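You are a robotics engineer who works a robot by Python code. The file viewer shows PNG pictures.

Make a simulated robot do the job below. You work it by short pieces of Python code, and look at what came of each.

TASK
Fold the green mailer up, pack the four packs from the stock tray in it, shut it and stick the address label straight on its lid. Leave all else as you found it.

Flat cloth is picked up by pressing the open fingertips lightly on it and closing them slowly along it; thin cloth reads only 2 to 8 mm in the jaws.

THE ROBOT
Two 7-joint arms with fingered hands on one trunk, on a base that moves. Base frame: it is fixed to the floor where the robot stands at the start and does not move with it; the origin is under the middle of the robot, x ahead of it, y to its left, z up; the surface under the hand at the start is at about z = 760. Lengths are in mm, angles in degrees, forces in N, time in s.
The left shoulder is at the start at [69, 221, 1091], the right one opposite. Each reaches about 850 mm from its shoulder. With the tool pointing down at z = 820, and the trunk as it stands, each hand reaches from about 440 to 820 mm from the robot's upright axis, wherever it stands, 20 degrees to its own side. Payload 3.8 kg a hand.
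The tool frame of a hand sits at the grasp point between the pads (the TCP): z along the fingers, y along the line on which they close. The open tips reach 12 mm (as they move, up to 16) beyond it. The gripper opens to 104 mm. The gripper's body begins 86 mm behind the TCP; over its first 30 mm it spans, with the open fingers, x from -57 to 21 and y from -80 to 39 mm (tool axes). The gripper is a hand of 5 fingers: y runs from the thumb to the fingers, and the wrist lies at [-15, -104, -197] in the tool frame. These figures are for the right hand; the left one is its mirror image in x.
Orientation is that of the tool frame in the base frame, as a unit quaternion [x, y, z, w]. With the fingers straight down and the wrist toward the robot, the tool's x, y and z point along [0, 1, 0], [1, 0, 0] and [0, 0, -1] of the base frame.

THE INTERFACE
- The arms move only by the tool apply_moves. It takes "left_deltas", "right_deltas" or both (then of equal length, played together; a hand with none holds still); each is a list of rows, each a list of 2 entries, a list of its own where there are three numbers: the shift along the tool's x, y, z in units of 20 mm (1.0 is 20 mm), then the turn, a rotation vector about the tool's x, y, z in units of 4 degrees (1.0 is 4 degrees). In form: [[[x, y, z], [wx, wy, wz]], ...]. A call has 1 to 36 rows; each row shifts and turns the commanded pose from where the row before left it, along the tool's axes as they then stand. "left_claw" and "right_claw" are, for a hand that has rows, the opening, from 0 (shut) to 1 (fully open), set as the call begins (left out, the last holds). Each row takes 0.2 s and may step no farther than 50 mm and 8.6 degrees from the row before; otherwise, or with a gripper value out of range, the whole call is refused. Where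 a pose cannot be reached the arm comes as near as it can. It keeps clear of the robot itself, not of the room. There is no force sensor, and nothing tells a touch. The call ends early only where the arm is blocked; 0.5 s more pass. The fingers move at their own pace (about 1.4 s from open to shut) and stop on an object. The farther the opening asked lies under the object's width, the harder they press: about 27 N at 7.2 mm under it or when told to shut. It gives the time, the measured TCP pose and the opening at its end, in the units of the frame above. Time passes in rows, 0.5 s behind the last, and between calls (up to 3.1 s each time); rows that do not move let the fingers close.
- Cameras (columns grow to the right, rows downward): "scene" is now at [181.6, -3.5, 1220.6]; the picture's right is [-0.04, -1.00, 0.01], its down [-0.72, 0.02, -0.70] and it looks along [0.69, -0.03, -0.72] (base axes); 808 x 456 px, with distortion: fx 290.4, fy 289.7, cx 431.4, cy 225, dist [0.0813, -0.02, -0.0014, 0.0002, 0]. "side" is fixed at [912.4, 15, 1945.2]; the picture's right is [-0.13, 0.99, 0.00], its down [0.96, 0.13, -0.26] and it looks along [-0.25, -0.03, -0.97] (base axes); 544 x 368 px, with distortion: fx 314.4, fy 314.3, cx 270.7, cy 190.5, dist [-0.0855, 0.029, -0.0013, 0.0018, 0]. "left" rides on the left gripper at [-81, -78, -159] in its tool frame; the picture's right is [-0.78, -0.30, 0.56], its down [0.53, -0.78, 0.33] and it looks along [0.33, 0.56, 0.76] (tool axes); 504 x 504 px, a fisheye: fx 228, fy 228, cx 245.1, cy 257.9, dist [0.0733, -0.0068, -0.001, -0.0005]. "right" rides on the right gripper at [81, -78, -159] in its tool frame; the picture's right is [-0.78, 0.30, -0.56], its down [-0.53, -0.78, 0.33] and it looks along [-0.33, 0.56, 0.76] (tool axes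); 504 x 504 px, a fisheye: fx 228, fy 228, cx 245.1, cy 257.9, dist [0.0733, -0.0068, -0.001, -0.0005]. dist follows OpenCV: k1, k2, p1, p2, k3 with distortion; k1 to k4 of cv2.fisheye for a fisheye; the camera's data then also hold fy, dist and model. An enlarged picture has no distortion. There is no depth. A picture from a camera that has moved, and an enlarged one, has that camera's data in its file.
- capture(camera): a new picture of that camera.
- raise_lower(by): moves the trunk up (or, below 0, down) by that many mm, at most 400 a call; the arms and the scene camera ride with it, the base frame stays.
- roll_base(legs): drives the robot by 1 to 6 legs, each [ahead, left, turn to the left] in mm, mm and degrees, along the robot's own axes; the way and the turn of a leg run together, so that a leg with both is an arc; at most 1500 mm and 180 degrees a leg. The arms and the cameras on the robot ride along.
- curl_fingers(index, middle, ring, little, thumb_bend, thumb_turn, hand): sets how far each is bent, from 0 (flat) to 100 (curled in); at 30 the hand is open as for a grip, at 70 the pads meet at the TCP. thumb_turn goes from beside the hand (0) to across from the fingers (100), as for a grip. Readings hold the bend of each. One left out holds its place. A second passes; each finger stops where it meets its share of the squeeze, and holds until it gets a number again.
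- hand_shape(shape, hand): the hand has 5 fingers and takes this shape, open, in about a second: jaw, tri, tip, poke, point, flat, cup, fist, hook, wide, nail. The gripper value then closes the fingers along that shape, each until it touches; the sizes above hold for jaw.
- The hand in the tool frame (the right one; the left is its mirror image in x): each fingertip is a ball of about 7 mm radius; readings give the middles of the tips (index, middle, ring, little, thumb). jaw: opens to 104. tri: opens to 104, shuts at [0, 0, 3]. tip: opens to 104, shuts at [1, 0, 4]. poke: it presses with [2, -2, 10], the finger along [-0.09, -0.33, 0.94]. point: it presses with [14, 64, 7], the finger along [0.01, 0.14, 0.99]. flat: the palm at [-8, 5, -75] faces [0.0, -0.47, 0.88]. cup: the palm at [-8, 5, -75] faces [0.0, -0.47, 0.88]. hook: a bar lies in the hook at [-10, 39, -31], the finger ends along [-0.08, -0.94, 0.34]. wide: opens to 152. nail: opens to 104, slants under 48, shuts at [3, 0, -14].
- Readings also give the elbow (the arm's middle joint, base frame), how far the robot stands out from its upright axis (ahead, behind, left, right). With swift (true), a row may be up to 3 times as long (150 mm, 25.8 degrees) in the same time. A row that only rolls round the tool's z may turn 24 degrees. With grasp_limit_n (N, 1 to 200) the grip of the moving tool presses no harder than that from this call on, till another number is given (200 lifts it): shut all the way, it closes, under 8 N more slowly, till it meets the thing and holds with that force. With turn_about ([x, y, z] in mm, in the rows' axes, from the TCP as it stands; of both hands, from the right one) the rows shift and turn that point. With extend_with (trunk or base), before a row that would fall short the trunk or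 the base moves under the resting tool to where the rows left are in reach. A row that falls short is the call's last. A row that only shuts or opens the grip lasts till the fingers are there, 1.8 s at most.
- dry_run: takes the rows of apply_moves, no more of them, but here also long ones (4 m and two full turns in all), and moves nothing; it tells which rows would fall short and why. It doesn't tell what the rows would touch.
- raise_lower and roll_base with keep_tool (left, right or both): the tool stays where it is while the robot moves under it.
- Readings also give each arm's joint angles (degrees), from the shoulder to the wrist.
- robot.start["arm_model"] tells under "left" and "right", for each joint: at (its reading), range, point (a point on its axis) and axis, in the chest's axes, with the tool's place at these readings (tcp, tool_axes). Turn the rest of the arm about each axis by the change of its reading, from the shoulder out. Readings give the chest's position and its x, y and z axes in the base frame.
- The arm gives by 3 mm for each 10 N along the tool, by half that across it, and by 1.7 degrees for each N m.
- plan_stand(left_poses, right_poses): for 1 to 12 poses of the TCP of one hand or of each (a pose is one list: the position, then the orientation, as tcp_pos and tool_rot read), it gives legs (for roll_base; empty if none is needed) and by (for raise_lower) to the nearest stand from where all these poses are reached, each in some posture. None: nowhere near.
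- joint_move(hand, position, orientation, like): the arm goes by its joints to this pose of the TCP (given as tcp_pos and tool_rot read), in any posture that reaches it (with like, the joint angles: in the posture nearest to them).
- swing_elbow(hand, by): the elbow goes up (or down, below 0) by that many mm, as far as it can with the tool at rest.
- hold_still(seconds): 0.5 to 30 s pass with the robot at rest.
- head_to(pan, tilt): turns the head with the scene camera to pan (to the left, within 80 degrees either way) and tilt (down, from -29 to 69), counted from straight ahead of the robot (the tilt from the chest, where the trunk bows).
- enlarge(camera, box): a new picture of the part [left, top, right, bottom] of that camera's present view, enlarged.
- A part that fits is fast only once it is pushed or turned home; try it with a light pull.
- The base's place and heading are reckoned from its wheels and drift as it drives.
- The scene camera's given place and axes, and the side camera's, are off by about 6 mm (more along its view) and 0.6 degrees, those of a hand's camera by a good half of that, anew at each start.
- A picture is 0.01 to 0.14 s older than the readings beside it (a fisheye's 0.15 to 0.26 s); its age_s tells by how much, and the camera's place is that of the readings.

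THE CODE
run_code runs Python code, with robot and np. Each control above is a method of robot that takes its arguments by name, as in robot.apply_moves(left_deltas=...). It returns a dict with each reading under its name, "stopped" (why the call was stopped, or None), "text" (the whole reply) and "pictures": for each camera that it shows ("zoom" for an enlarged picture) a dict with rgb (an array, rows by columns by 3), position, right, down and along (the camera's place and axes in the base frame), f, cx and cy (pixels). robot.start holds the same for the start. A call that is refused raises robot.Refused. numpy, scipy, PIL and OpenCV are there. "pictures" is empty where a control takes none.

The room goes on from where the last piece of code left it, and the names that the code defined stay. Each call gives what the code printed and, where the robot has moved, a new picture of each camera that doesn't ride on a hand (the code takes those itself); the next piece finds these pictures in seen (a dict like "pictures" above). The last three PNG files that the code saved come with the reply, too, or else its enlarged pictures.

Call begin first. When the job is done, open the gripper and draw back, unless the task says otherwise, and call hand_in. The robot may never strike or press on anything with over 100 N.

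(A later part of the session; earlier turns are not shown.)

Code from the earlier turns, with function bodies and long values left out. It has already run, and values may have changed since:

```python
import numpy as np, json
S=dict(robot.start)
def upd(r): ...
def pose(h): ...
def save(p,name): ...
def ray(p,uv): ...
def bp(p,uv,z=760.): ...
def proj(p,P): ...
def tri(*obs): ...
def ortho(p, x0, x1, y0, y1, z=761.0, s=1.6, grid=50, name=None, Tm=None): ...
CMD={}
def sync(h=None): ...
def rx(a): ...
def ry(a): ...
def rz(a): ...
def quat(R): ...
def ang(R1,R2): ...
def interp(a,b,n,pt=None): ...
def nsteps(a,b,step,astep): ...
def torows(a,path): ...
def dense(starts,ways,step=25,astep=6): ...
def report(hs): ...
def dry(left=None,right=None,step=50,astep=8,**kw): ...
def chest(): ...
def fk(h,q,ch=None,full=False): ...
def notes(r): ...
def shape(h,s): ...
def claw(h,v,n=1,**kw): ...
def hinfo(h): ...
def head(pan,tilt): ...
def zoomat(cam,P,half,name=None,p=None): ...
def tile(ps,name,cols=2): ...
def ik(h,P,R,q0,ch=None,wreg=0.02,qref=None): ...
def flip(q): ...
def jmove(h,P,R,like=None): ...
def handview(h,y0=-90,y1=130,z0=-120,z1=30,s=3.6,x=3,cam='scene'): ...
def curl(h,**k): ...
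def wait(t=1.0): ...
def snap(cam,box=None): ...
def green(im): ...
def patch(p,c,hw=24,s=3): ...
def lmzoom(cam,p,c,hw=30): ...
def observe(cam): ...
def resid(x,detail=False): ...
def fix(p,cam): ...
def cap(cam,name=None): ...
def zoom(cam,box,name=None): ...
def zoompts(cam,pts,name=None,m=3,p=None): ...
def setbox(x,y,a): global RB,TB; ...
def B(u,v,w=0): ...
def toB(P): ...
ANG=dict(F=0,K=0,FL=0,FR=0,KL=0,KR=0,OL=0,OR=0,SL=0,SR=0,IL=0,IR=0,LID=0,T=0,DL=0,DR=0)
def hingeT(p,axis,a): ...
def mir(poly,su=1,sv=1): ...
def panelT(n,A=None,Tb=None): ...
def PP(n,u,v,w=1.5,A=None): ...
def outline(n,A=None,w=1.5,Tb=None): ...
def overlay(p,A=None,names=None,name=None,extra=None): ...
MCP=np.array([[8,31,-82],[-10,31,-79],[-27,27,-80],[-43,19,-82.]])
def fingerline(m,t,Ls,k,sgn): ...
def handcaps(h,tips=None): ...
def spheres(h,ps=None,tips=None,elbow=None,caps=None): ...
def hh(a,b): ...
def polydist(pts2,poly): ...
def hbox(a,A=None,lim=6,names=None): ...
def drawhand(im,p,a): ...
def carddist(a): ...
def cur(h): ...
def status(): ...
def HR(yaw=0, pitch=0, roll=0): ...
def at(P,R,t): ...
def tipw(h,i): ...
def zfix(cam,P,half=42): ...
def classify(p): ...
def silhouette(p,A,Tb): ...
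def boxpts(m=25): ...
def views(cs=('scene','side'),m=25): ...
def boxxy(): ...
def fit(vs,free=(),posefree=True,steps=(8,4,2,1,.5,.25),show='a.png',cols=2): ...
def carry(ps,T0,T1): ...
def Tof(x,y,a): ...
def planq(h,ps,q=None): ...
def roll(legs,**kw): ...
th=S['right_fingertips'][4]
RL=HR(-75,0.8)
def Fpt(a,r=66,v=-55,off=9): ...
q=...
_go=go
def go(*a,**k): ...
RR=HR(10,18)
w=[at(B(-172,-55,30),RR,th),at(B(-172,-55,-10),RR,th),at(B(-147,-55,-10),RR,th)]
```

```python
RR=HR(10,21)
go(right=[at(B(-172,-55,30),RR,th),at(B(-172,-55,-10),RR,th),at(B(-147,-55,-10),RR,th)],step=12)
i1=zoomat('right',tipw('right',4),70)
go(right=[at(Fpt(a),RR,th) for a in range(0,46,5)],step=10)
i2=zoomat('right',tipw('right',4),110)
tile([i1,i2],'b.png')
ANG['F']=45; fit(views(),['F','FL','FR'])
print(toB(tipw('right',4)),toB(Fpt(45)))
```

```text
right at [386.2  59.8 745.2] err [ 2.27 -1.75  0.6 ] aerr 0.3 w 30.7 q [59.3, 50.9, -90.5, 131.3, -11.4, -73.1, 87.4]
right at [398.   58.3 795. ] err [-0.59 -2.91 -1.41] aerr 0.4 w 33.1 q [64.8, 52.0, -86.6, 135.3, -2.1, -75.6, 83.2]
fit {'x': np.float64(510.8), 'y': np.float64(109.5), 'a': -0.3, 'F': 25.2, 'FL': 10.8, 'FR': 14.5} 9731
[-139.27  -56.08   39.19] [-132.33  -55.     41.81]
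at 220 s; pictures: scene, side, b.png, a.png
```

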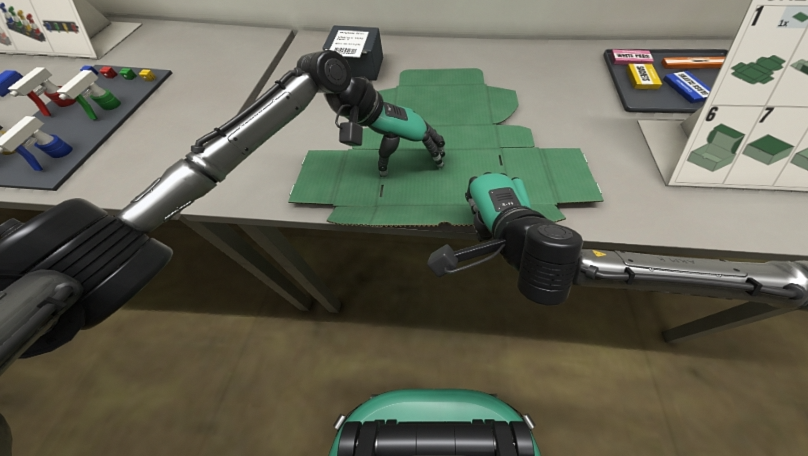

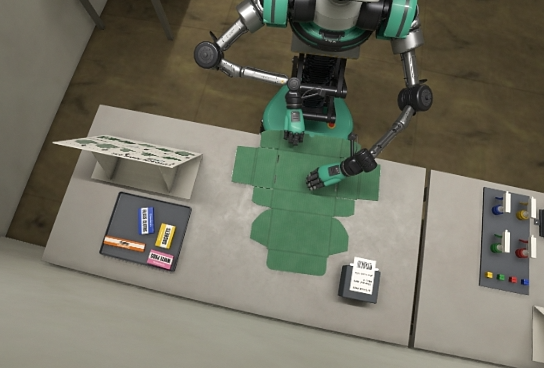

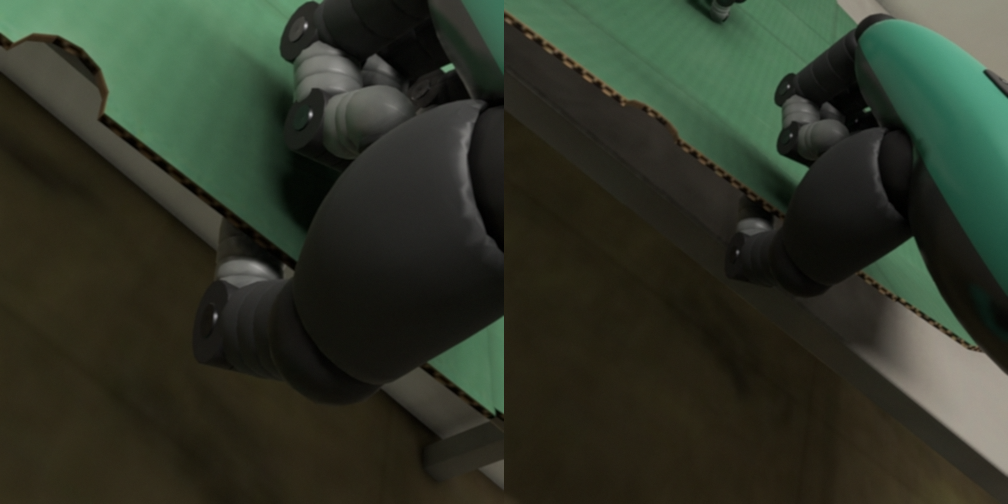

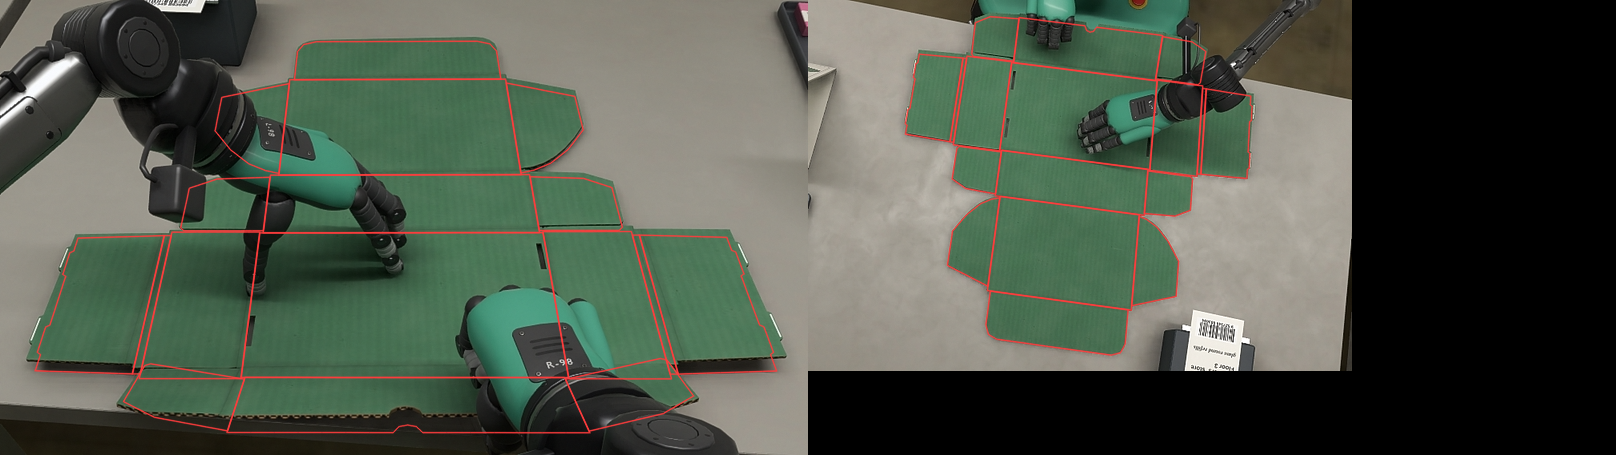

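```python
report(['left','right']); hinfo('left'); hinfo('right'); print([toB(tipw('left',i)) for i in range(5)])
sc=cap('scene')
zoompts('scene',[B(-160,120,40),B(-60,300,0),B(90,300,0),B(-160,120,0)],'a.png',p=sc)
cap('right','b.png')
cap('left','c.png')
```

```text
left at [524.7 175.3 778. ] err [ 1.34 -0.87  8.  ] aerr 0.7 w 92.7 q [65.4, 27.0, -53.5, 77.7, 78.4, -68.3, -41.3]
right at [398.   58.3 795. ] err [-0.59 -2.91 -1.41] aerr 0.4 w 33.1 q [64.8, 52.0, -86.6, 135.3, -2.1, -75.6, 83.2]
left jaw w 92.7 bend [31.0, 30.0, 30.0, 30.0, 37.0, 97.0] tips [[-6.0, 59.7, 3.1], [11.1, 59.9, 4.0], [26.8, 60.1, -0.6], [43.6, 57.4, -19.5], [-0.7, -55.4, 1.9]]
right fingers w 33.1 bend [100.0, 93.0, 95.0, 96.0, 50.0, 100.0] tips [[6.5, -6.5, -58.1], [-9.0, -4.1, -46.9], [-24.9, -6.9, -55.9], [-35.8, -7.9, -60.5], [0.1, -23.4, -14.7]]
[array([22.94,  6.57, 14.76]), array([39.54, 10.71, 14.  ]), array([54.73, 14.55, 18.73]), array([70.07, 21.66, 37.72]), array([ -1.12, 119.26,  14.26])]
at 222 s; pictures: a.png, b.png, c.png
```

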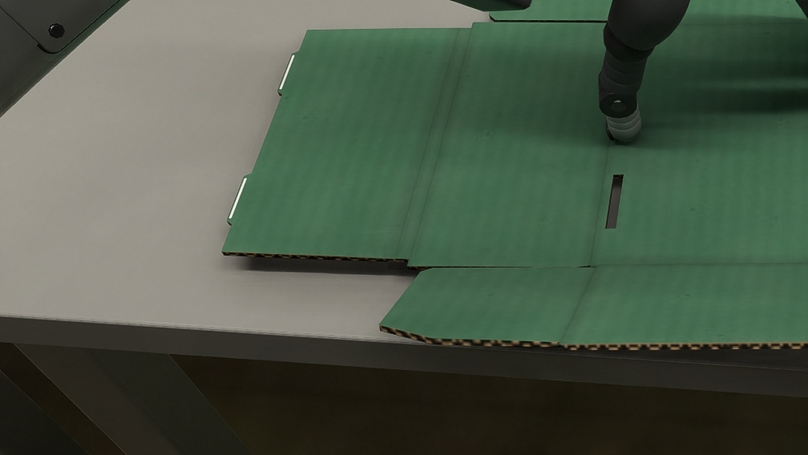

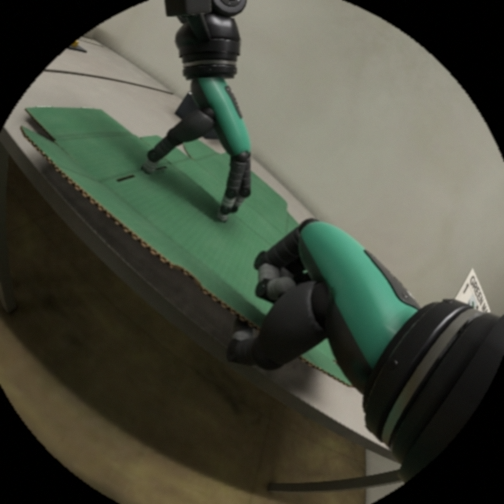

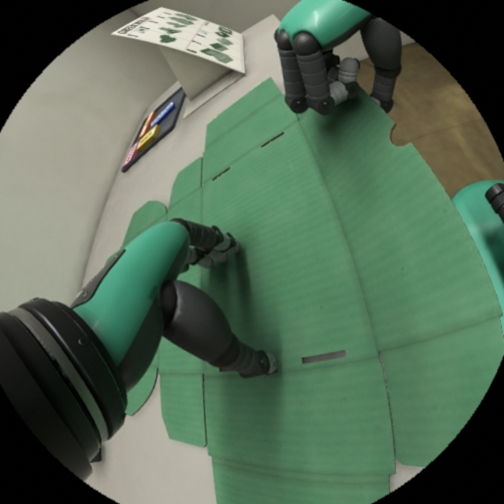

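```python
go(right=[at(Fpt(a),RR,th) for a in range(40,-6,-5)],step=10)
ANG.update(F=10,FL=0,FR=0); fit(views(),['F']); report(['left'])
cap('right','b.png')
```

```text
right at [390.2  55.  742.6] err [-0.64 -1.96  1.22] aerr 0.5 w 30.7 q [60.2, 51.5, -91.0, 130.5, -11.1, -71.8, 87.8]
fit {'x': np.float64(510.2), 'y': np.float64(110.8), 'a': -0.2, 'F': 3.8} 6323
left at [523.4 177.  772.5] err [0.04 0.83 2.5 ] aerr 0.7 w 91.6 q [64.8, 27.2, -53.4, 77.7, 78.7, -67.9, -41.9]
at 228 s; pictures: scene, side, a.png, b.png
```

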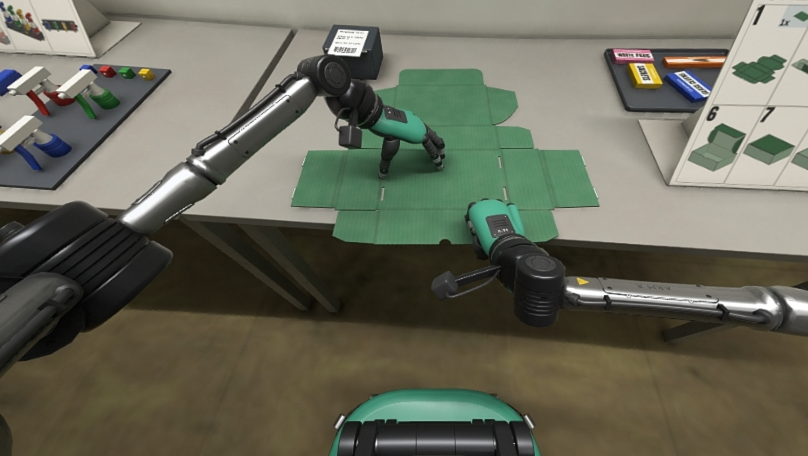

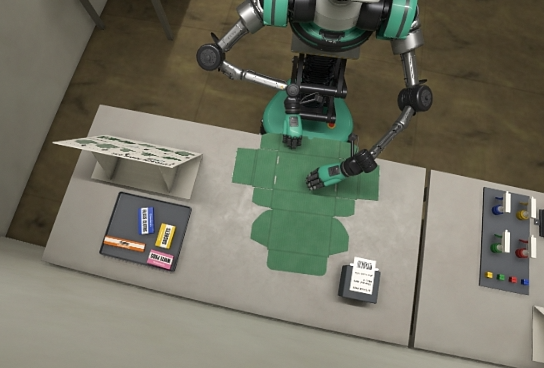

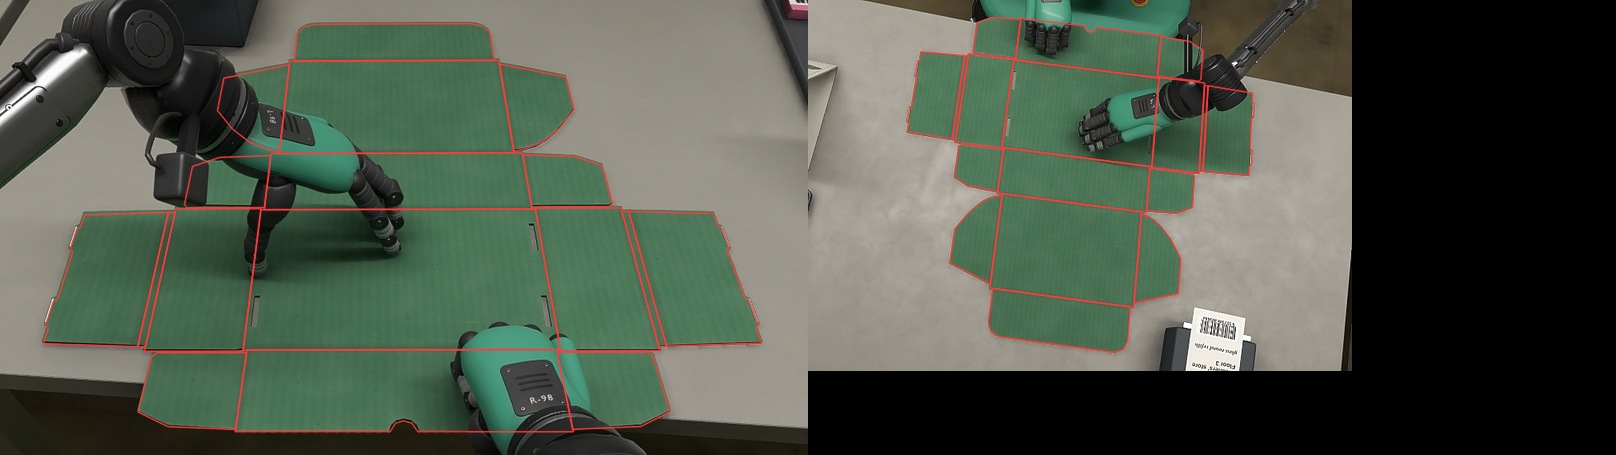

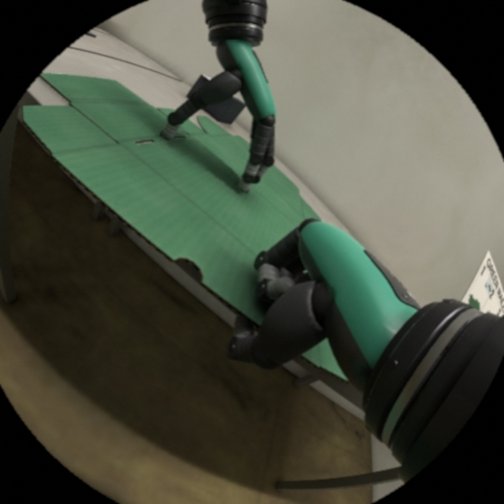

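```python
go(right=[at(B(-147,-55,-2),RR,th),at(B(-180,-55,5),RR,th)],step=10)
fit(views(),['F'],show=None)
cap('right','b.png')
```

```text
right at [354.1  57.5 759.3] err [-0.62 -0.52 -0.3 ] aerr 0.3 w 30.7 q [57.9, 53.3, -91.4, 137.8, -13.4, -77.5, 87.2]
fit {'x': np.float64(510.2), 'y': np.float64(110.8), 'a': -0.2, 'F': 7.8} 6155
at 232 s; pictures: scene, side, b.png
```

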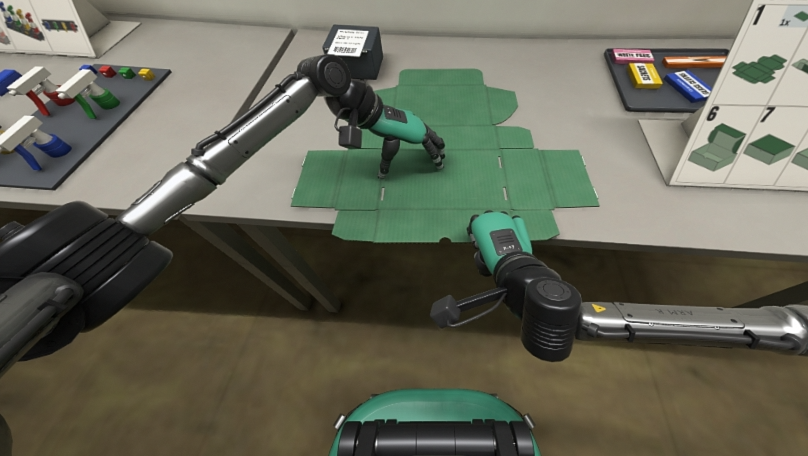

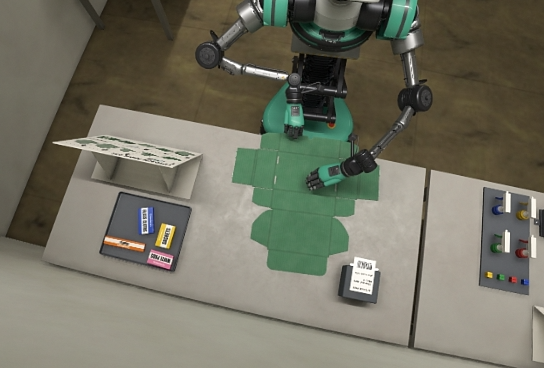

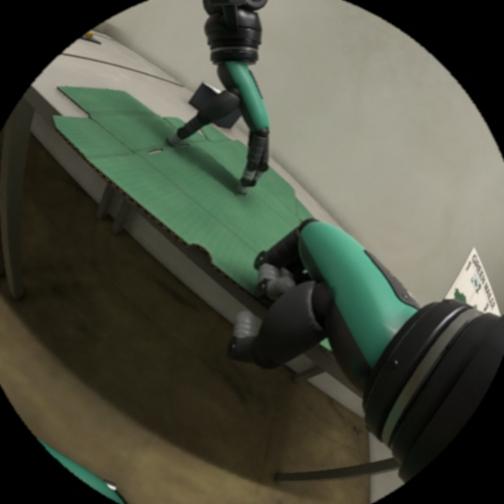

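```python
def lift(h,d=15,**k): go(**{h:(CMD[h][0]+[0,0,d],CMD[h][1])},quiet=True,**k)
lift('left',20); claw('left',0.9);claw('left',1.0); wait(.5)
RL=HR(-85,0.8)
go(left=[(B(-20,42,22),RL)],quiet=True); go(left=(B(-20,42,4),RL),step=5); hinfo('left')
RR=HR(10,21)
for a in(0,48):
    s=spheres('right',at(Fpt(a,v=-40),RR,th)); print(hh(s,cur('left')))
go(right=[at(B(-172,-40,-4),RR,th),at(B(-147,-40,-4),RR,th)],step=12)
go(right=[at(Fpt(a,v=-40),RR,th) for a in range(8,49,5)],step=10)
report(['left']); print(toB(tipw('right',4)),toB(Fpt(48,v=-40)),S['right_fingertips'][4])
ANG['F']=46; vs=[zoompts('side',boxpts())]; fit(vs,['F'],show=None)
go(right=[at(Fpt(a,v=-40),RR,th) for a in range(43,20,-5)]+[at(Fpt(23,v=-40,r=100),RR,th)],step=10)
ANG['F']=28; fit(views(),['F'])
```

```text
left at [491.4 152.6 772. ] err [ 1.   -0.22  7.  ] aerr 1.0 w 102.4 q [63.4, 26.3, -53.9, 81.3, 80.6, -70.7, -46.9]
left jaw w 102.4 bend [31.0, 30.0, 30.0, 33.0, 30.0, 97.0] tips [[-6.3, 56.8, 4.4], [10.2, 59.2, 4.1], [27.1, 60.5, 0.3], [42.4, 53.6, -17.9], [0.1, -59.6, 2.1]]
(72.3, 'mid0', 'idx1')
(64.2, 'mid0', 'idx0')
right at [388.7  74.4 749.5] err [ 0.96  1.01 -1.1 ] aerr 0.3 w 30.7 q [60.1, 48.7, -90.0, 130.8, -9.8, -73.9, 85.9]
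right at [403.9  72.7 798.8] err [-0.69 -0.63 -0.33] aerr 0.4 w 33.1 q [65.0, 49.4, -85.6, 133.8, -0.9, -76.0, 81.8]
left at [491.  152.7 773. ] err [ 0.6  -0.12  8.  ] aerr 0.8 w 93.7 q [63.6, 26.3, -54.1, 81.2, 80.4, -70.8, -46.6]
[-133.6   -41.17   42.14] [-130.15  -40.     44.53] [2.1, -24.0, -14.0]
fit {'x': np.float64(511.8), 'y': np.float64(108.8), 'a': 0.5, 'F': 28.0} 2381
right at [363.   67.3 787.7] err [ 1.1  -1.9   0.81] aerr 0.3 w 31.0 q [61.5, 51.7, -89.1, 139.5, -7.4, -79.5, 84.3]
fit {'x': np.float64(511.8), 'y': np.float64(109.5), 'a': 0.5, 'F': 21.5} 6271
at 248 s; pictures: scene, side, a.png
```

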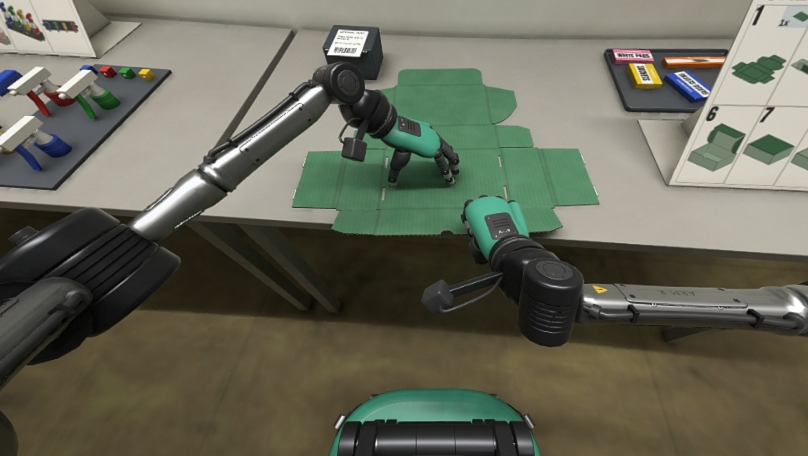

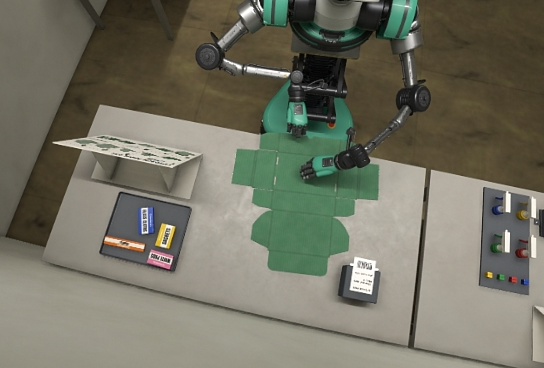

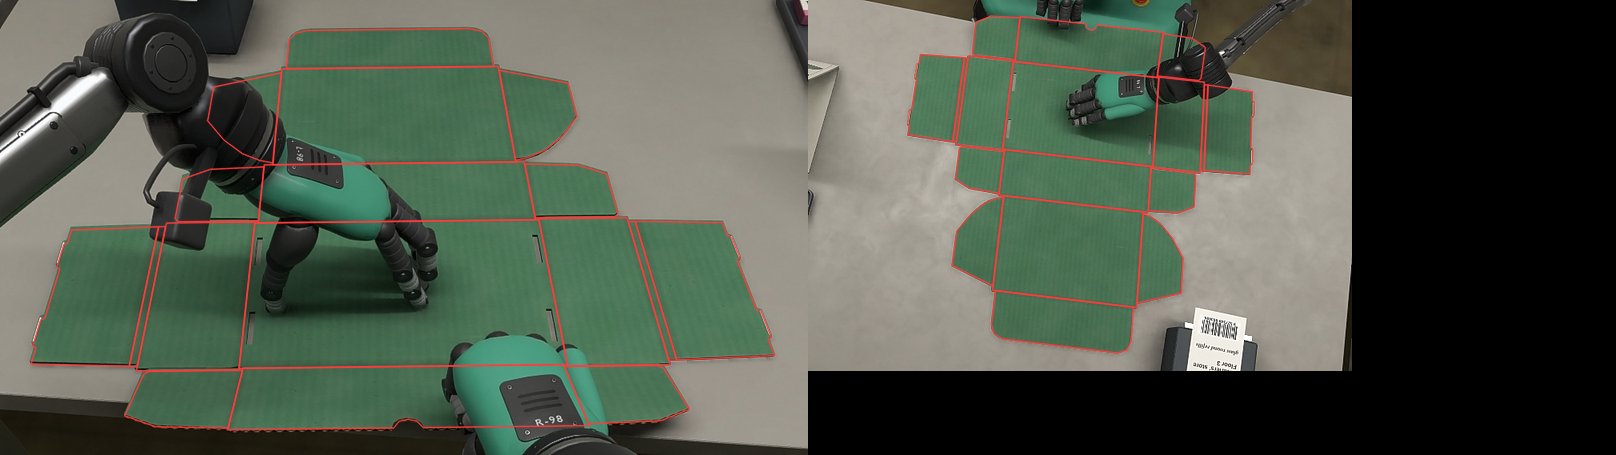

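```python
lift('left',120)
go(right=at(B(-130,-40,90),HR(20,8),th))
roll([[45,0,0]])
shape('left','point'); wait(1.5); curl('left',index=0); wait(2); hinfo('left')
fit(views(),['F'],show=None)
tl=S['left_fingertips'][0]
d=np.array(tl)-MCP[0]*[-1,1,1]; print(d,np.degrees(np.arctan2(d[2],d[1])))
def Kpt(a,r=160,v=160,off=9):
    a=np.radians(a); return B(79.3+r*np.cos(a)+off*np.sin(a),v,1.5+r*np.sin(a)-off*np.cos(a))
q=None
for a in(20,45,70,90,115):
    ps=at(Kpt(a),HR(-55,12),tl); q,el,e=planq('left',ps,q); s=spheres('left',ps,elbow=el); A=dict(ANG,K=a)
    print(a,q,round(e,1),hbox(s,A))
```

```text
right at [405.4  74.5 838.3] err [ 1.4   0.29 -0.92] aerr 0.4 w 31.0 q [76.9, 51.5, -79.0, 132.4, 33.3, -71.2, 63.6]
None [] [-15.5, 134.4, -0.3] [17.1, 131.2, 1097.1]
left fingers w 50.1 bend [0.0, 100.0, 100.0, 100.0, 99.0, 87.0] tips [[-11.6, 95.6, -24.4], [11.3, -6.8, -58.3], [25.2, -9.4, -63.2], [36.3, -9.8, -66.5], [-16.3, 30.0, -26.9]]
fit {'x': np.float64(512.5), 'y': np.float64(109.5), 'a': 0.4, 'F': 20.8} 6448
[-3.6 64.6 57.6] 41.72150054862166
20 [ 72.94  24.17 -40.62  34.6   90.56 -61.47 -67.69] 0.2 [('DL', 'idx2', -8.3), ('DL', 'idx1', -4.5)]
45 [ 67.58  36.09 -40.42  60.87  88.98 -63.79 -50.85] 0.0 [('DL', 'idx2', -8.5), ('DL', 'idx1', -5.3)]
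70 [ 61.33  47.69 -37.97  82.75  89.92 -64.13 -38.69] 0.0 [('DL', 'idx1', -8.6), ('DL', 'idx2', -7.8)]
90 [ 54.13  57.73 -34.98  98.2   92.3  -61.21 -32.03] 0.0 [('DL', 'idx1', -8.6), ('DL', 'idx2', -5.6), ('DL', 'idx0', -1.7)]
115 [ 42.7   72.84 -32.72 114.22  97.65 -50.38 -28.82] 0.0 [('DL', 'idx0', -3.7), ('DL', 'idx1', -3.2), ('DL', 'idx2', 0.3)]
at 260 s; pictures: scene, side, 548_zoom.png, 550_zoom.png
```

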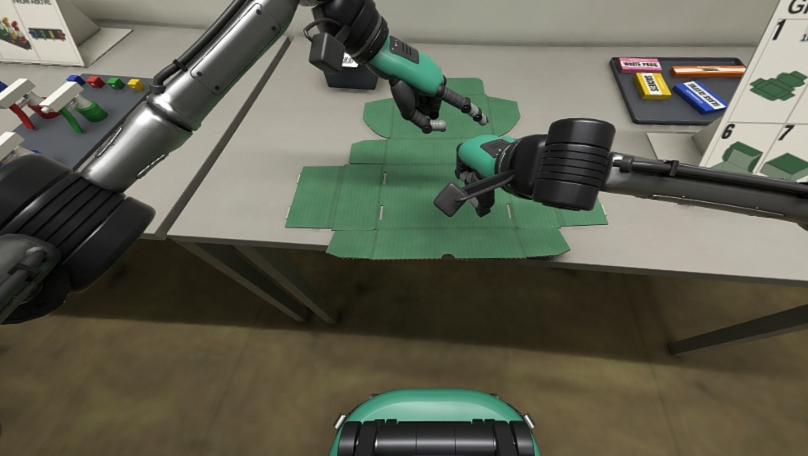

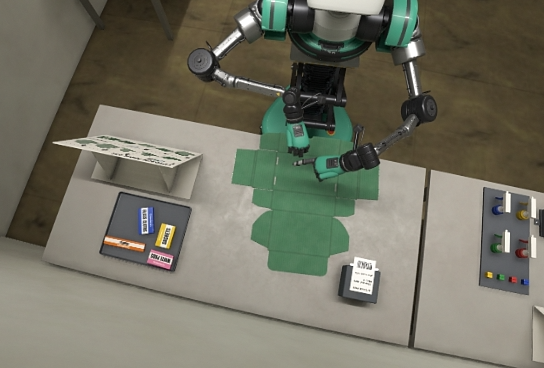

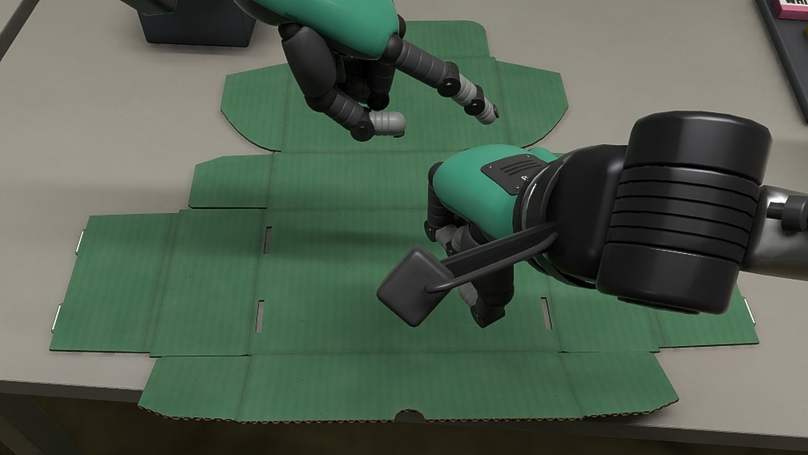

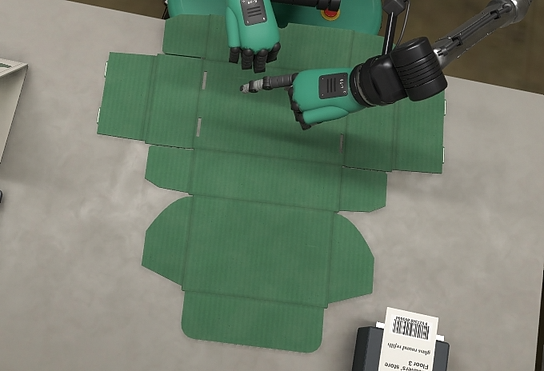

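```python
def tiltT(a): return TB@hingeT([-79.3,0,-1],(0,-1,0),a)
def hboxT(s,A,Tb,**k):
    global TB
    T=TB; TB=Tb
    try: return hbox(s,A,**k)
    finally: TB=T
def tdir(h,R,t): d=np.array(t)-MCP[0]*([-1,1,1] if h=='left' else 1); return R@d/np.linalg.norm(d)
def Kpose(a,r=165,ins=24):
    yaw=np.interp(a,[20,80],[-58,-85]); R=HR(yaw,np.interp(a,[20,60],[35,35]))
    return at(Kpt(a,r,184,9.5)+tdir('left',R,tl)*ins,R,tl)
q=None
JAW=[[6,59,3],[-11,59,4],[-28,60,0],[-43,57,-19],[0,-60,2]]
RH=HR(10,0.5); holdR=(B(-12,30,5),RH); qh,elh,e=planq('right',holdR); sh=spheres('right',(holdR[0]+[0,0,7],RH),tips=JAW,elbow=elh); print(qh)
for a in(22,35,45,60,70,80,90,100,112,120):
    ps=Kpose(a); q,el,e=planq('left',ps,q); s=spheres('left',ps,elbow=el); A=dict(ANG,K=a)
    print(a,q,round(e,1),hbox(s,A,lim=10),hh(s,sh),hbox(sh,A,lim=15,names=['K','LID','T','DL','DR','F']))
w0=Kpose(22,ins=-22); s=spheres('left',w0); print(toB(w0[0]+w0[1]@tl))
for t in(0,10,18): print(t,hboxT(s,ANG,tiltT(t),lim=15))
s=spheres('left',Kpose(22)); print(hboxT(s,ANG,tiltT(16),lim=15), s[1][:,0].max())
```

```text
[ 74.56  29.22 -82.65 107.28  30.51 -76.29  69.93]
22 [  73.19   15.97  -24.11   11.21  107.89  -61.77 -102.99] 20.9 [('DL', 'idx1', -6.4), ('DL', 'idx2', -1.9), ('DL', 'idx0', 4.7), ('table', 'th1', -3.9)] (140.2, 'fore', 'cam') [('F', 'th2', 2.0), ('table', 'mid2', 1.3)]
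35 [  76.47   17.21  -25.81   10.94  106.91  -69.15 -101.51] 18.1 [('DL', 'idx1', -5.8), ('DL', 'idx2', -1.0), ('DL', 'idx0', 5.3)] (146.5, 'fore', 'cam') [('F', 'th2', 2.0), ('table', 'mid2', 1.3)]
45 [  78.55   18.09  -26.91   10.94  106.39  -75.06 -100.77] 15.0 [('DL', 'idx1', -5.0), ('DL', 'idx2', -0.5), ('DL', 'idx0', 5.6)] (151.7, 'fore', 'cam') [('F', 'th2', 2.0), ('table', 'mid2', 1.3)]
60 [  81.01   19.17  -28.14   10.95  105.83  -84.09 -100.44] 9.2 [('DL', 'idx1', -3.5), ('DL', 'idx2', 0.0), ('DL', 'idx0', 6.0)] (158.4, 'fore', 'cam') [('F', 'th2', 2.0), ('table', 'mid2', 1.3)]
70 [  82.13   19.69  -28.81   10.95  105.59  -90.07 -100.74] 4.6 [('DL', 'idx1', -2.4), ('DL', 'idx2', 0.2), ('DL', 'idx0', 6.7)] (161.7, 'fore', 'cam') [('F', 'th2', 2.0), ('table', 'mid2', 1.3)]
80 [ 79.98  21.56 -28.91  16.69 106.12 -94.99 -98.9 ] 0.1 [('DL', 'idx1', -1.1), ('DL', 'idx2', 0.4), ('DL', 'idx0', 7.7)] (152.3, 'idx2', 'palm') [('F', 'th2', 2.0), ('table', 'mid2', 1.3)]
90 [ 64.9   30.15 -25.27  45.59 110.01 -90.67 -86.7 ] 0.1 [('DL', 'idx1', 0.1), ('DL', 'idx2', 1.2), ('DL', 'idx0', 8.5)] (137.5, 'idx2', 'palm') [('F', 'th2', 2.0), ('table', 'mid2', 1.3)]
100 [ 56.37  34.82 -22.75  59.35 112.26 -87.97 -82.07] 0.0 [('DL', 'idx1', 1.2), ('DL', 'idx2', 1.4), ('DL', 'idx0', 9.5)] (124.5, 'idx2', 'palm') [('K', 'lit1', 13.3), ('K', 'lit2', 13.5), ('K', 'ring1', 13.7), ('K', 'ring2', 14.5), ('F', 'th2', 2.0), ('table', 'mid2', 1.3)]
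112 [ 47.42  39.1  -19.83  71.   114.4  -85.09 -79.58] 0.0 [('DL', 'idx2', 0.8), ('DL', 'idx1', 2.1)] (112.5, 'idx2', 'palm') [('K', 'lit1', 2.7), ('K', 'lit0', 3.1), ('K', 'ring0', 3.3), ('K', 'lit2', 3.5), ('K', 'ring1', 3.8), ('K', 'ring2', 7.3), ('K', 'mid0', 8.1), ('K', 'mid1', 8.6), ('K', 'mid2', 12.8), ('LID', 'lit0', 3.8), ('LID', 'lit1', 4.3), ('LID', 'ring0', 6.4), ('LID', 'mid0', 9.6), ('LID', 'ring1', 11.5), ('LID', 'palm', 12.8), ('LID', 'idx0', 13.5), ('F', 'th2', 2.0), ('table', 'mid2', 1.3)]
120 [ 41.78  41.36 -17.96  76.85 115.58 -83.29 -79.26] 0.0 [('DL', 'idx2', 0.3), ('DL', 'idx1', 2.6)] (100.8, 'idx2', 'cam') [('K', 'lit0', -7.3), ('K', 'lit1', -6.8), ('K', 'ring0', -5.4), ('K', 'ring1', -4.9), ('K', 'lit2', -3.9), ('K', 'mid0', -1.3), ('K', 'mid1', 0.1), ('K', 'ring2', 2.0), ('K', 'idx0', 4.5), ('K', 'idx1', 7.6), ('K', 'mid2', 7.8), ('K', 'idx2', 13.4), ('LID', 'lit0', -6.2), ('LID', 'lit1', -5.4), ('LID', 'ring0', -4.6), ('LID', 'mid0', -3.2), ('LID', 'palm', -2.8), ('LID', 'idx0', -1.9), ('LID', 'ring1', 6.2), ('LID', 'mid1', 9.5), ('LID', 'idx1', 11.1), ('LID', 'wrist', 14.3), ('F', 'th2', 2.0), ('table', 'mid2', 1.3)]
[225.35 203.16  57.07]
0 [('table', 'th1', 1.4)]
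10 [('DL', 'idx2', 10.5), ('table', 'th1', 1.4)]
18 [('table', 'th1', 1.4)]
[('IL', 'cam', 10.8), ('table', 'th1', -3.9)] 758.5744521223587
at 260 s; pictures: none, as the robot has not moved
```

```python
roll([[60,0,0]])
fit(views(),['F'],show=None)
def Kpose(a,r=160,ins=24):
    yaw=np.interp(a,[25,90],[-50,-82]); R=HR(yaw,np.interp(a,[25,60],[28,33]))
    return at(Kpt(a,r,184,np.interp(a,[25,90],[10.5,9]))+tdir('left',R,tl)*ins,R,tl)
q=None
holdR=(B(-25,30,5),RH); qh,elh,e=planq('right',holdR); sh=spheres('right',(holdR[0]+[0,0,7],RH),tips=JAW,elbow=elh); print(qh)
for a in(25,35,45,60,70,80,90,100,112,120):
    ps=Kpose(a); q,el,e=planq('left',ps,q); s=spheres('left',ps,elbow=el); A=dict(ANG,K=a)
    print(a,q,round(e,1),hbox(s,A,lim=10),hh(s,sh),hbox(sh,A,lim=8,names=['K','LID','T','DL','DR','F']))
w0=Kpose(25,ins=-25); s=spheres('left',w0); print(toB(w0[0]+w0[1]@tl))
for t in(0,10,18): print(t,hboxT(s,ANG,tiltT(t),lim=15))
s=spheres('left',Kpose(25)); print(hboxT(s,ANG,tiltT(16),lim=15), s[1][:,0].max())
RP=HR(20,8)
for w in(60,10): ps=at(B(-112,-20,w),RP,th); print(planq('right',ps)[0],hboxT(spheres('right',ps),dict(ANG,F=18),tiltT(18),lim=10))
print(toB([376.4+0.0815*90,90,760]))
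```

```text
None [] [47.9, 131.0, -0.0] [75.0, 129.8, 1097.9]
fit {'x': np.float64(512.5), 'y': np.float64(109.5), 'a': 0.4, 'F': 21.5} 5900
[ 71.26  32.09 -84.95 120.89  25.43 -84.37  77.31]
25 [ 46.66  32.9  -25.25  64.28  96.98 -49.69 -67.21] 0.0 [('DL', 'idx1', -5.5), ('DL', 'idx2', 0.9), ('DL', 'idx0', 2.7), ('table', 'th1', 7.9)] (207.3, 'cam', 'cam') [('F', 'th2', -3.8), ('table', 'mid2', 1.3)]
35 [ 48.06  33.85 -24.05  64.52 100.14 -55.54 -69.95] 0.0 [('DL', 'idx1', -5.2), ('DL', 'idx2', 1.3), ('DL', 'idx0', 3.5)] (214.9, 'cam', 'cam') [('F', 'th2', -3.8), ('table', 'mid2', 1.3)]
45 [ 48.84  34.95 -22.95  65.36 103.12 -61.05 -72.01] 0.0 [('DL', 'idx1', -4.6), ('DL', 'idx2', 1.5), ('DL', 'idx0', 4.1)] (212.3, 'th2', 'idx1') [('F', 'th2', -3.8), ('table', 'mid2', 1.3)]
60 [ 48.76  36.73 -21.34  67.55 107.52 -68.66 -74.4 ] 0.0 [('DL', 'idx1', -3.5), ('DL', 'idx2', 1.5), ('DL', 'idx0', 5.0)] (195.6, 'idx2', 'idx0') [('F', 'th2', -3.8), ('table', 'mid2', 1.3)]
70 [ 48.4   38.52 -20.95  70.06 109.64 -73.29 -74.67] 0.0 [('DL', 'idx1', -2.6), ('DL', 'idx2', 1.5), ('DL', 'idx0', 5.5)] (178.6, 'idx2', 'idx0') [('F', 'th2', -3.8), ('table', 'mid2', 1.3)]
80 [ 47.45  40.17 -20.46  72.67 111.77 -77.57 -75.26] 0.0 [('DL', 'idx1', -1.6), ('DL', 'idx2', 1.4), ('DL', 'idx0', 6.3)] (160.6, 'idx2', 'idx0') [('F', 'th2', -3.8), ('table', 'mid2', 1.3)]
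90 [ 46.03  41.64 -20.02  75.2  113.88 -81.49 -76.27] 0.0 [('DL', 'idx1', -0.5), ('DL', 'idx2', 1.2), ('DL', 'idx0', 7.5)] (142.9, 'idx2', 'palm') [('F', 'th2', -3.8), ('table', 'mid2', 1.3)]
100 [ 39.18  45.16 -17.09  83.38 115.67 -79.22 -74.72] 0.0 [('DL', 'idx1', 0.7), ('DL', 'idx2', 1.9), ('DL', 'idx0', 8.5)] (128.1, 'idx2', 'palm') [('F', 'th2', -3.8), ('table', 'mid2', 1.3)]
112 [ 30.44  48.64 -13.13  91.4  117.53 -76.52 -74.57] 0.0 [('DL', 'idx2', 1.1), ('DL', 'idx1', 1.9), ('DL', 'idx0', 9.7)] (113.4, 'idx2', 'palm') [('F', 'th2', -3.8), ('table', 'mid2', 1.3)]
120 [ 24.42  50.39 -10.4   95.65 118.54 -74.81 -75.42] 0.0 [('DL', 'idx2', 0.5), ('DL', 'idx1', 2.4)] (106.4, 'idx2', 'palm') [('K', 'lit0', 4.4), ('K', 'lit1', 4.9), ('K', 'ring0', 5.8), ('K', 'ring1', 6.3), ('K', 'lit2', 7.3), ('LID', 'lit0', 3.9), ('LID', 'lit1', 4.4), ('LID', 'ring0', 6.4), ('F', 'th2', -3.8), ('table', 'mid2', 1.3)]
[213.95 203.26  65.53]
0 []
10 [('DL', 'idx2', 14.4)]
18 []
[('DL', 'idx0', 8.9), ('DL', 'idx1', 9.4), ('table', 'th1', 7.9)] 754.2219595615386
[ 70.09  49.09 -86.08 143.5   18.59 -80.86  74.12] []
[ 63.95  49.3  -90.12 139.2    8.81 -75.66  75.36] [('F', 'th2', 0.4), ('F', 'th1', 5.4), ('table', 'th2', 3.3)]
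[-128.91  -18.54   -1.  ]
at 261 s; pictures: scene, side, 554_zoom.png, 556_zoom.png
```

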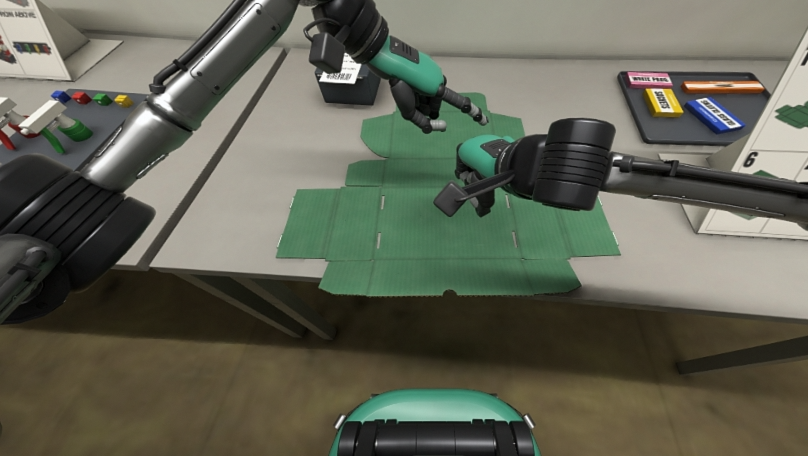

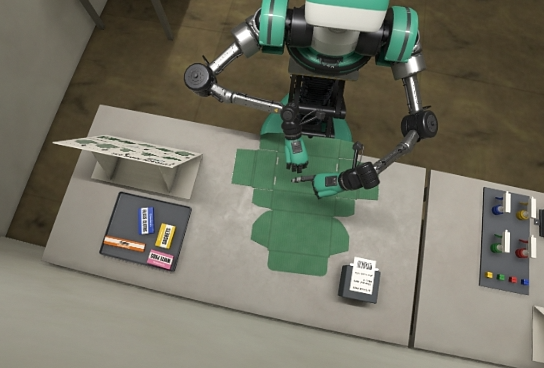

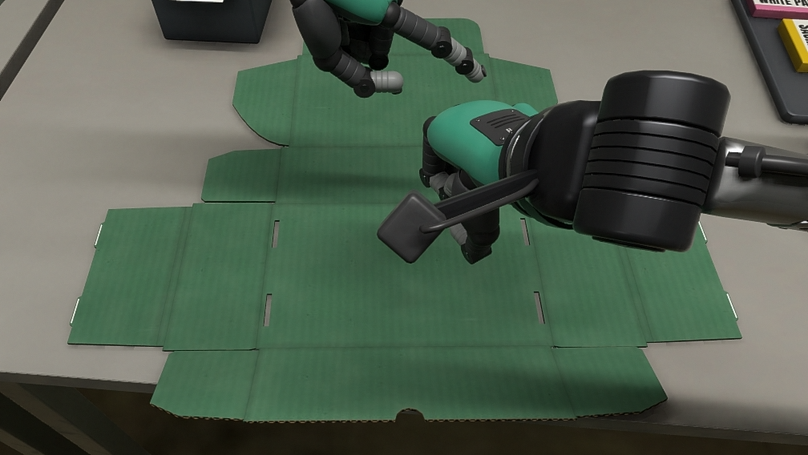

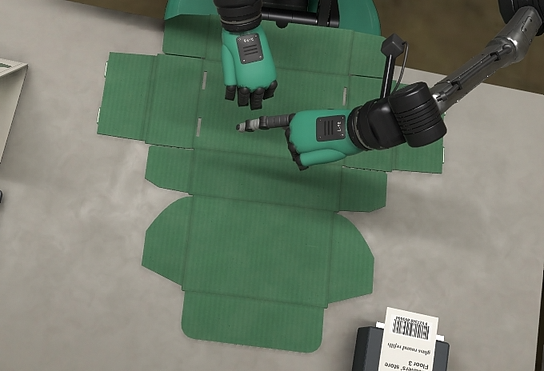

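```python
RP=HR(30,0)
go(left=[(w0[0]+[0,0,70],w0[1]),w0])
go(right=[at(B(-110,-15,50),RP,th)])
go(right=[at(B(-110,-15,11.5),RP,th)],step=5)
z1=zoompts('scene',boxpts(60)); z2=cap('left')
T=TB.copy(); TB=tiltT(17); im1=overlay(z1,dict(ANG,F=17)); im2=overlay(z2,dict(ANG,F=17)); TB=T
tile([im1,im2],'a.png')
```

```text
left at [687.2 376.5 759.7] err [ 0.75 -0.9  -0.4 ] aerr 0.3 w 50.2 q [41.1, 41.0, -23.5, 72.0, 102.8, -50.3, -66.9]
right at [422.7 104.2 796.8] err [1.17 1.84 0.6 ] aerr 0.0 w 31.0 q [73.1, 48.5, -84.9, 138.8, 32.8, -74.3, 62.1]
right at [421.5 103.  758.8] err [-0.03  0.64  1.1 ] aerr 0.2 w 30.3 q [68.8, 48.4, -87.8, 135.8, 26.3, -70.7, 62.4]
at 268 s; pictures: scene, side, a.png
```

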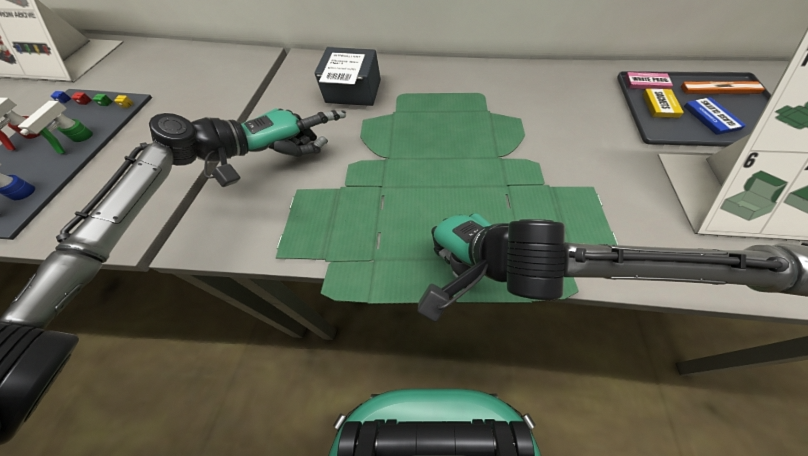

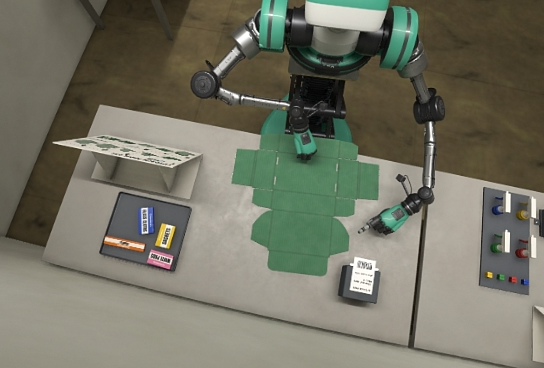

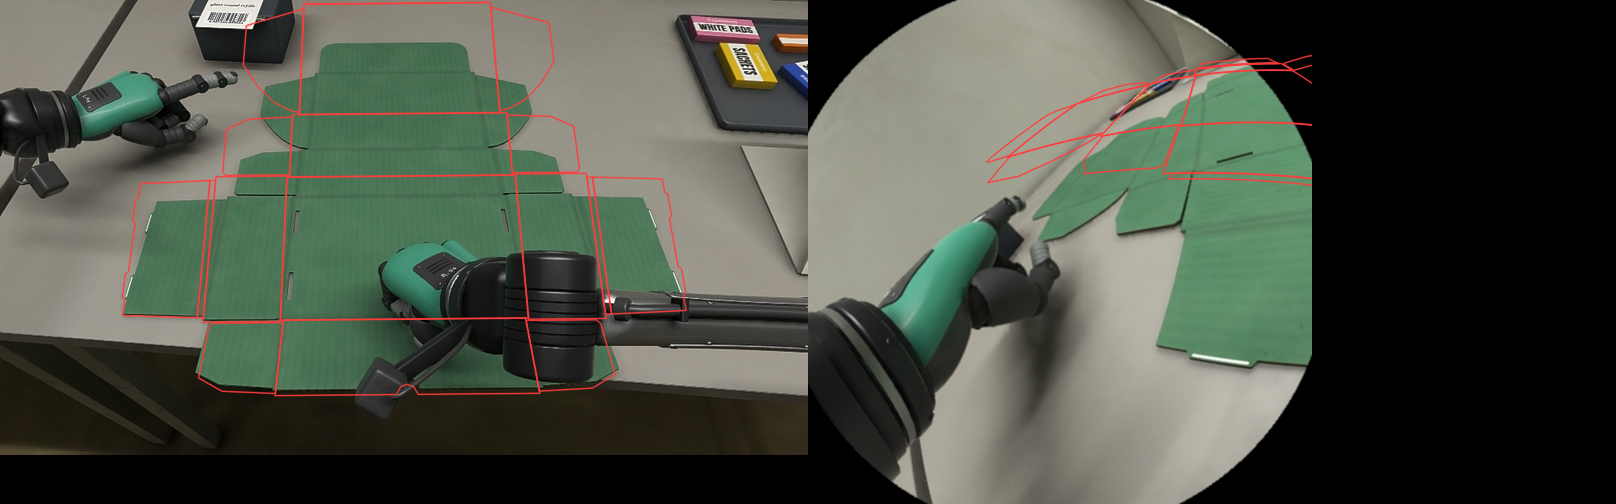

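```python
i1=zoompts('left',[B(60,300,0),B(300,180,0),B(-80,290,0),B(80,120,30)])
go(right=[at(B(-110,-15,50),RP,th)],step=8)
i2=zoompts('left',[B(60,300,0),B(300,180,0),B(-80,290,0),B(80,120,30)])
tile([i1,i2],'b.png')
fit(views(),['F'])
```

```text
right at [422.4 101.9 797.6] err [ 0.87 -0.46  1.4 ] aerr 0.2 w 30.8 q [73.5, 49.0, -84.9, 139.1, 33.1, -74.2, 62.2]
fit {'x': np.float64(512.5), 'y': np.float64(109.5), 'a': 0.4, 'F': 15.8} 6036
at 270 s; pictures: scene, side, b.png, a.png
```

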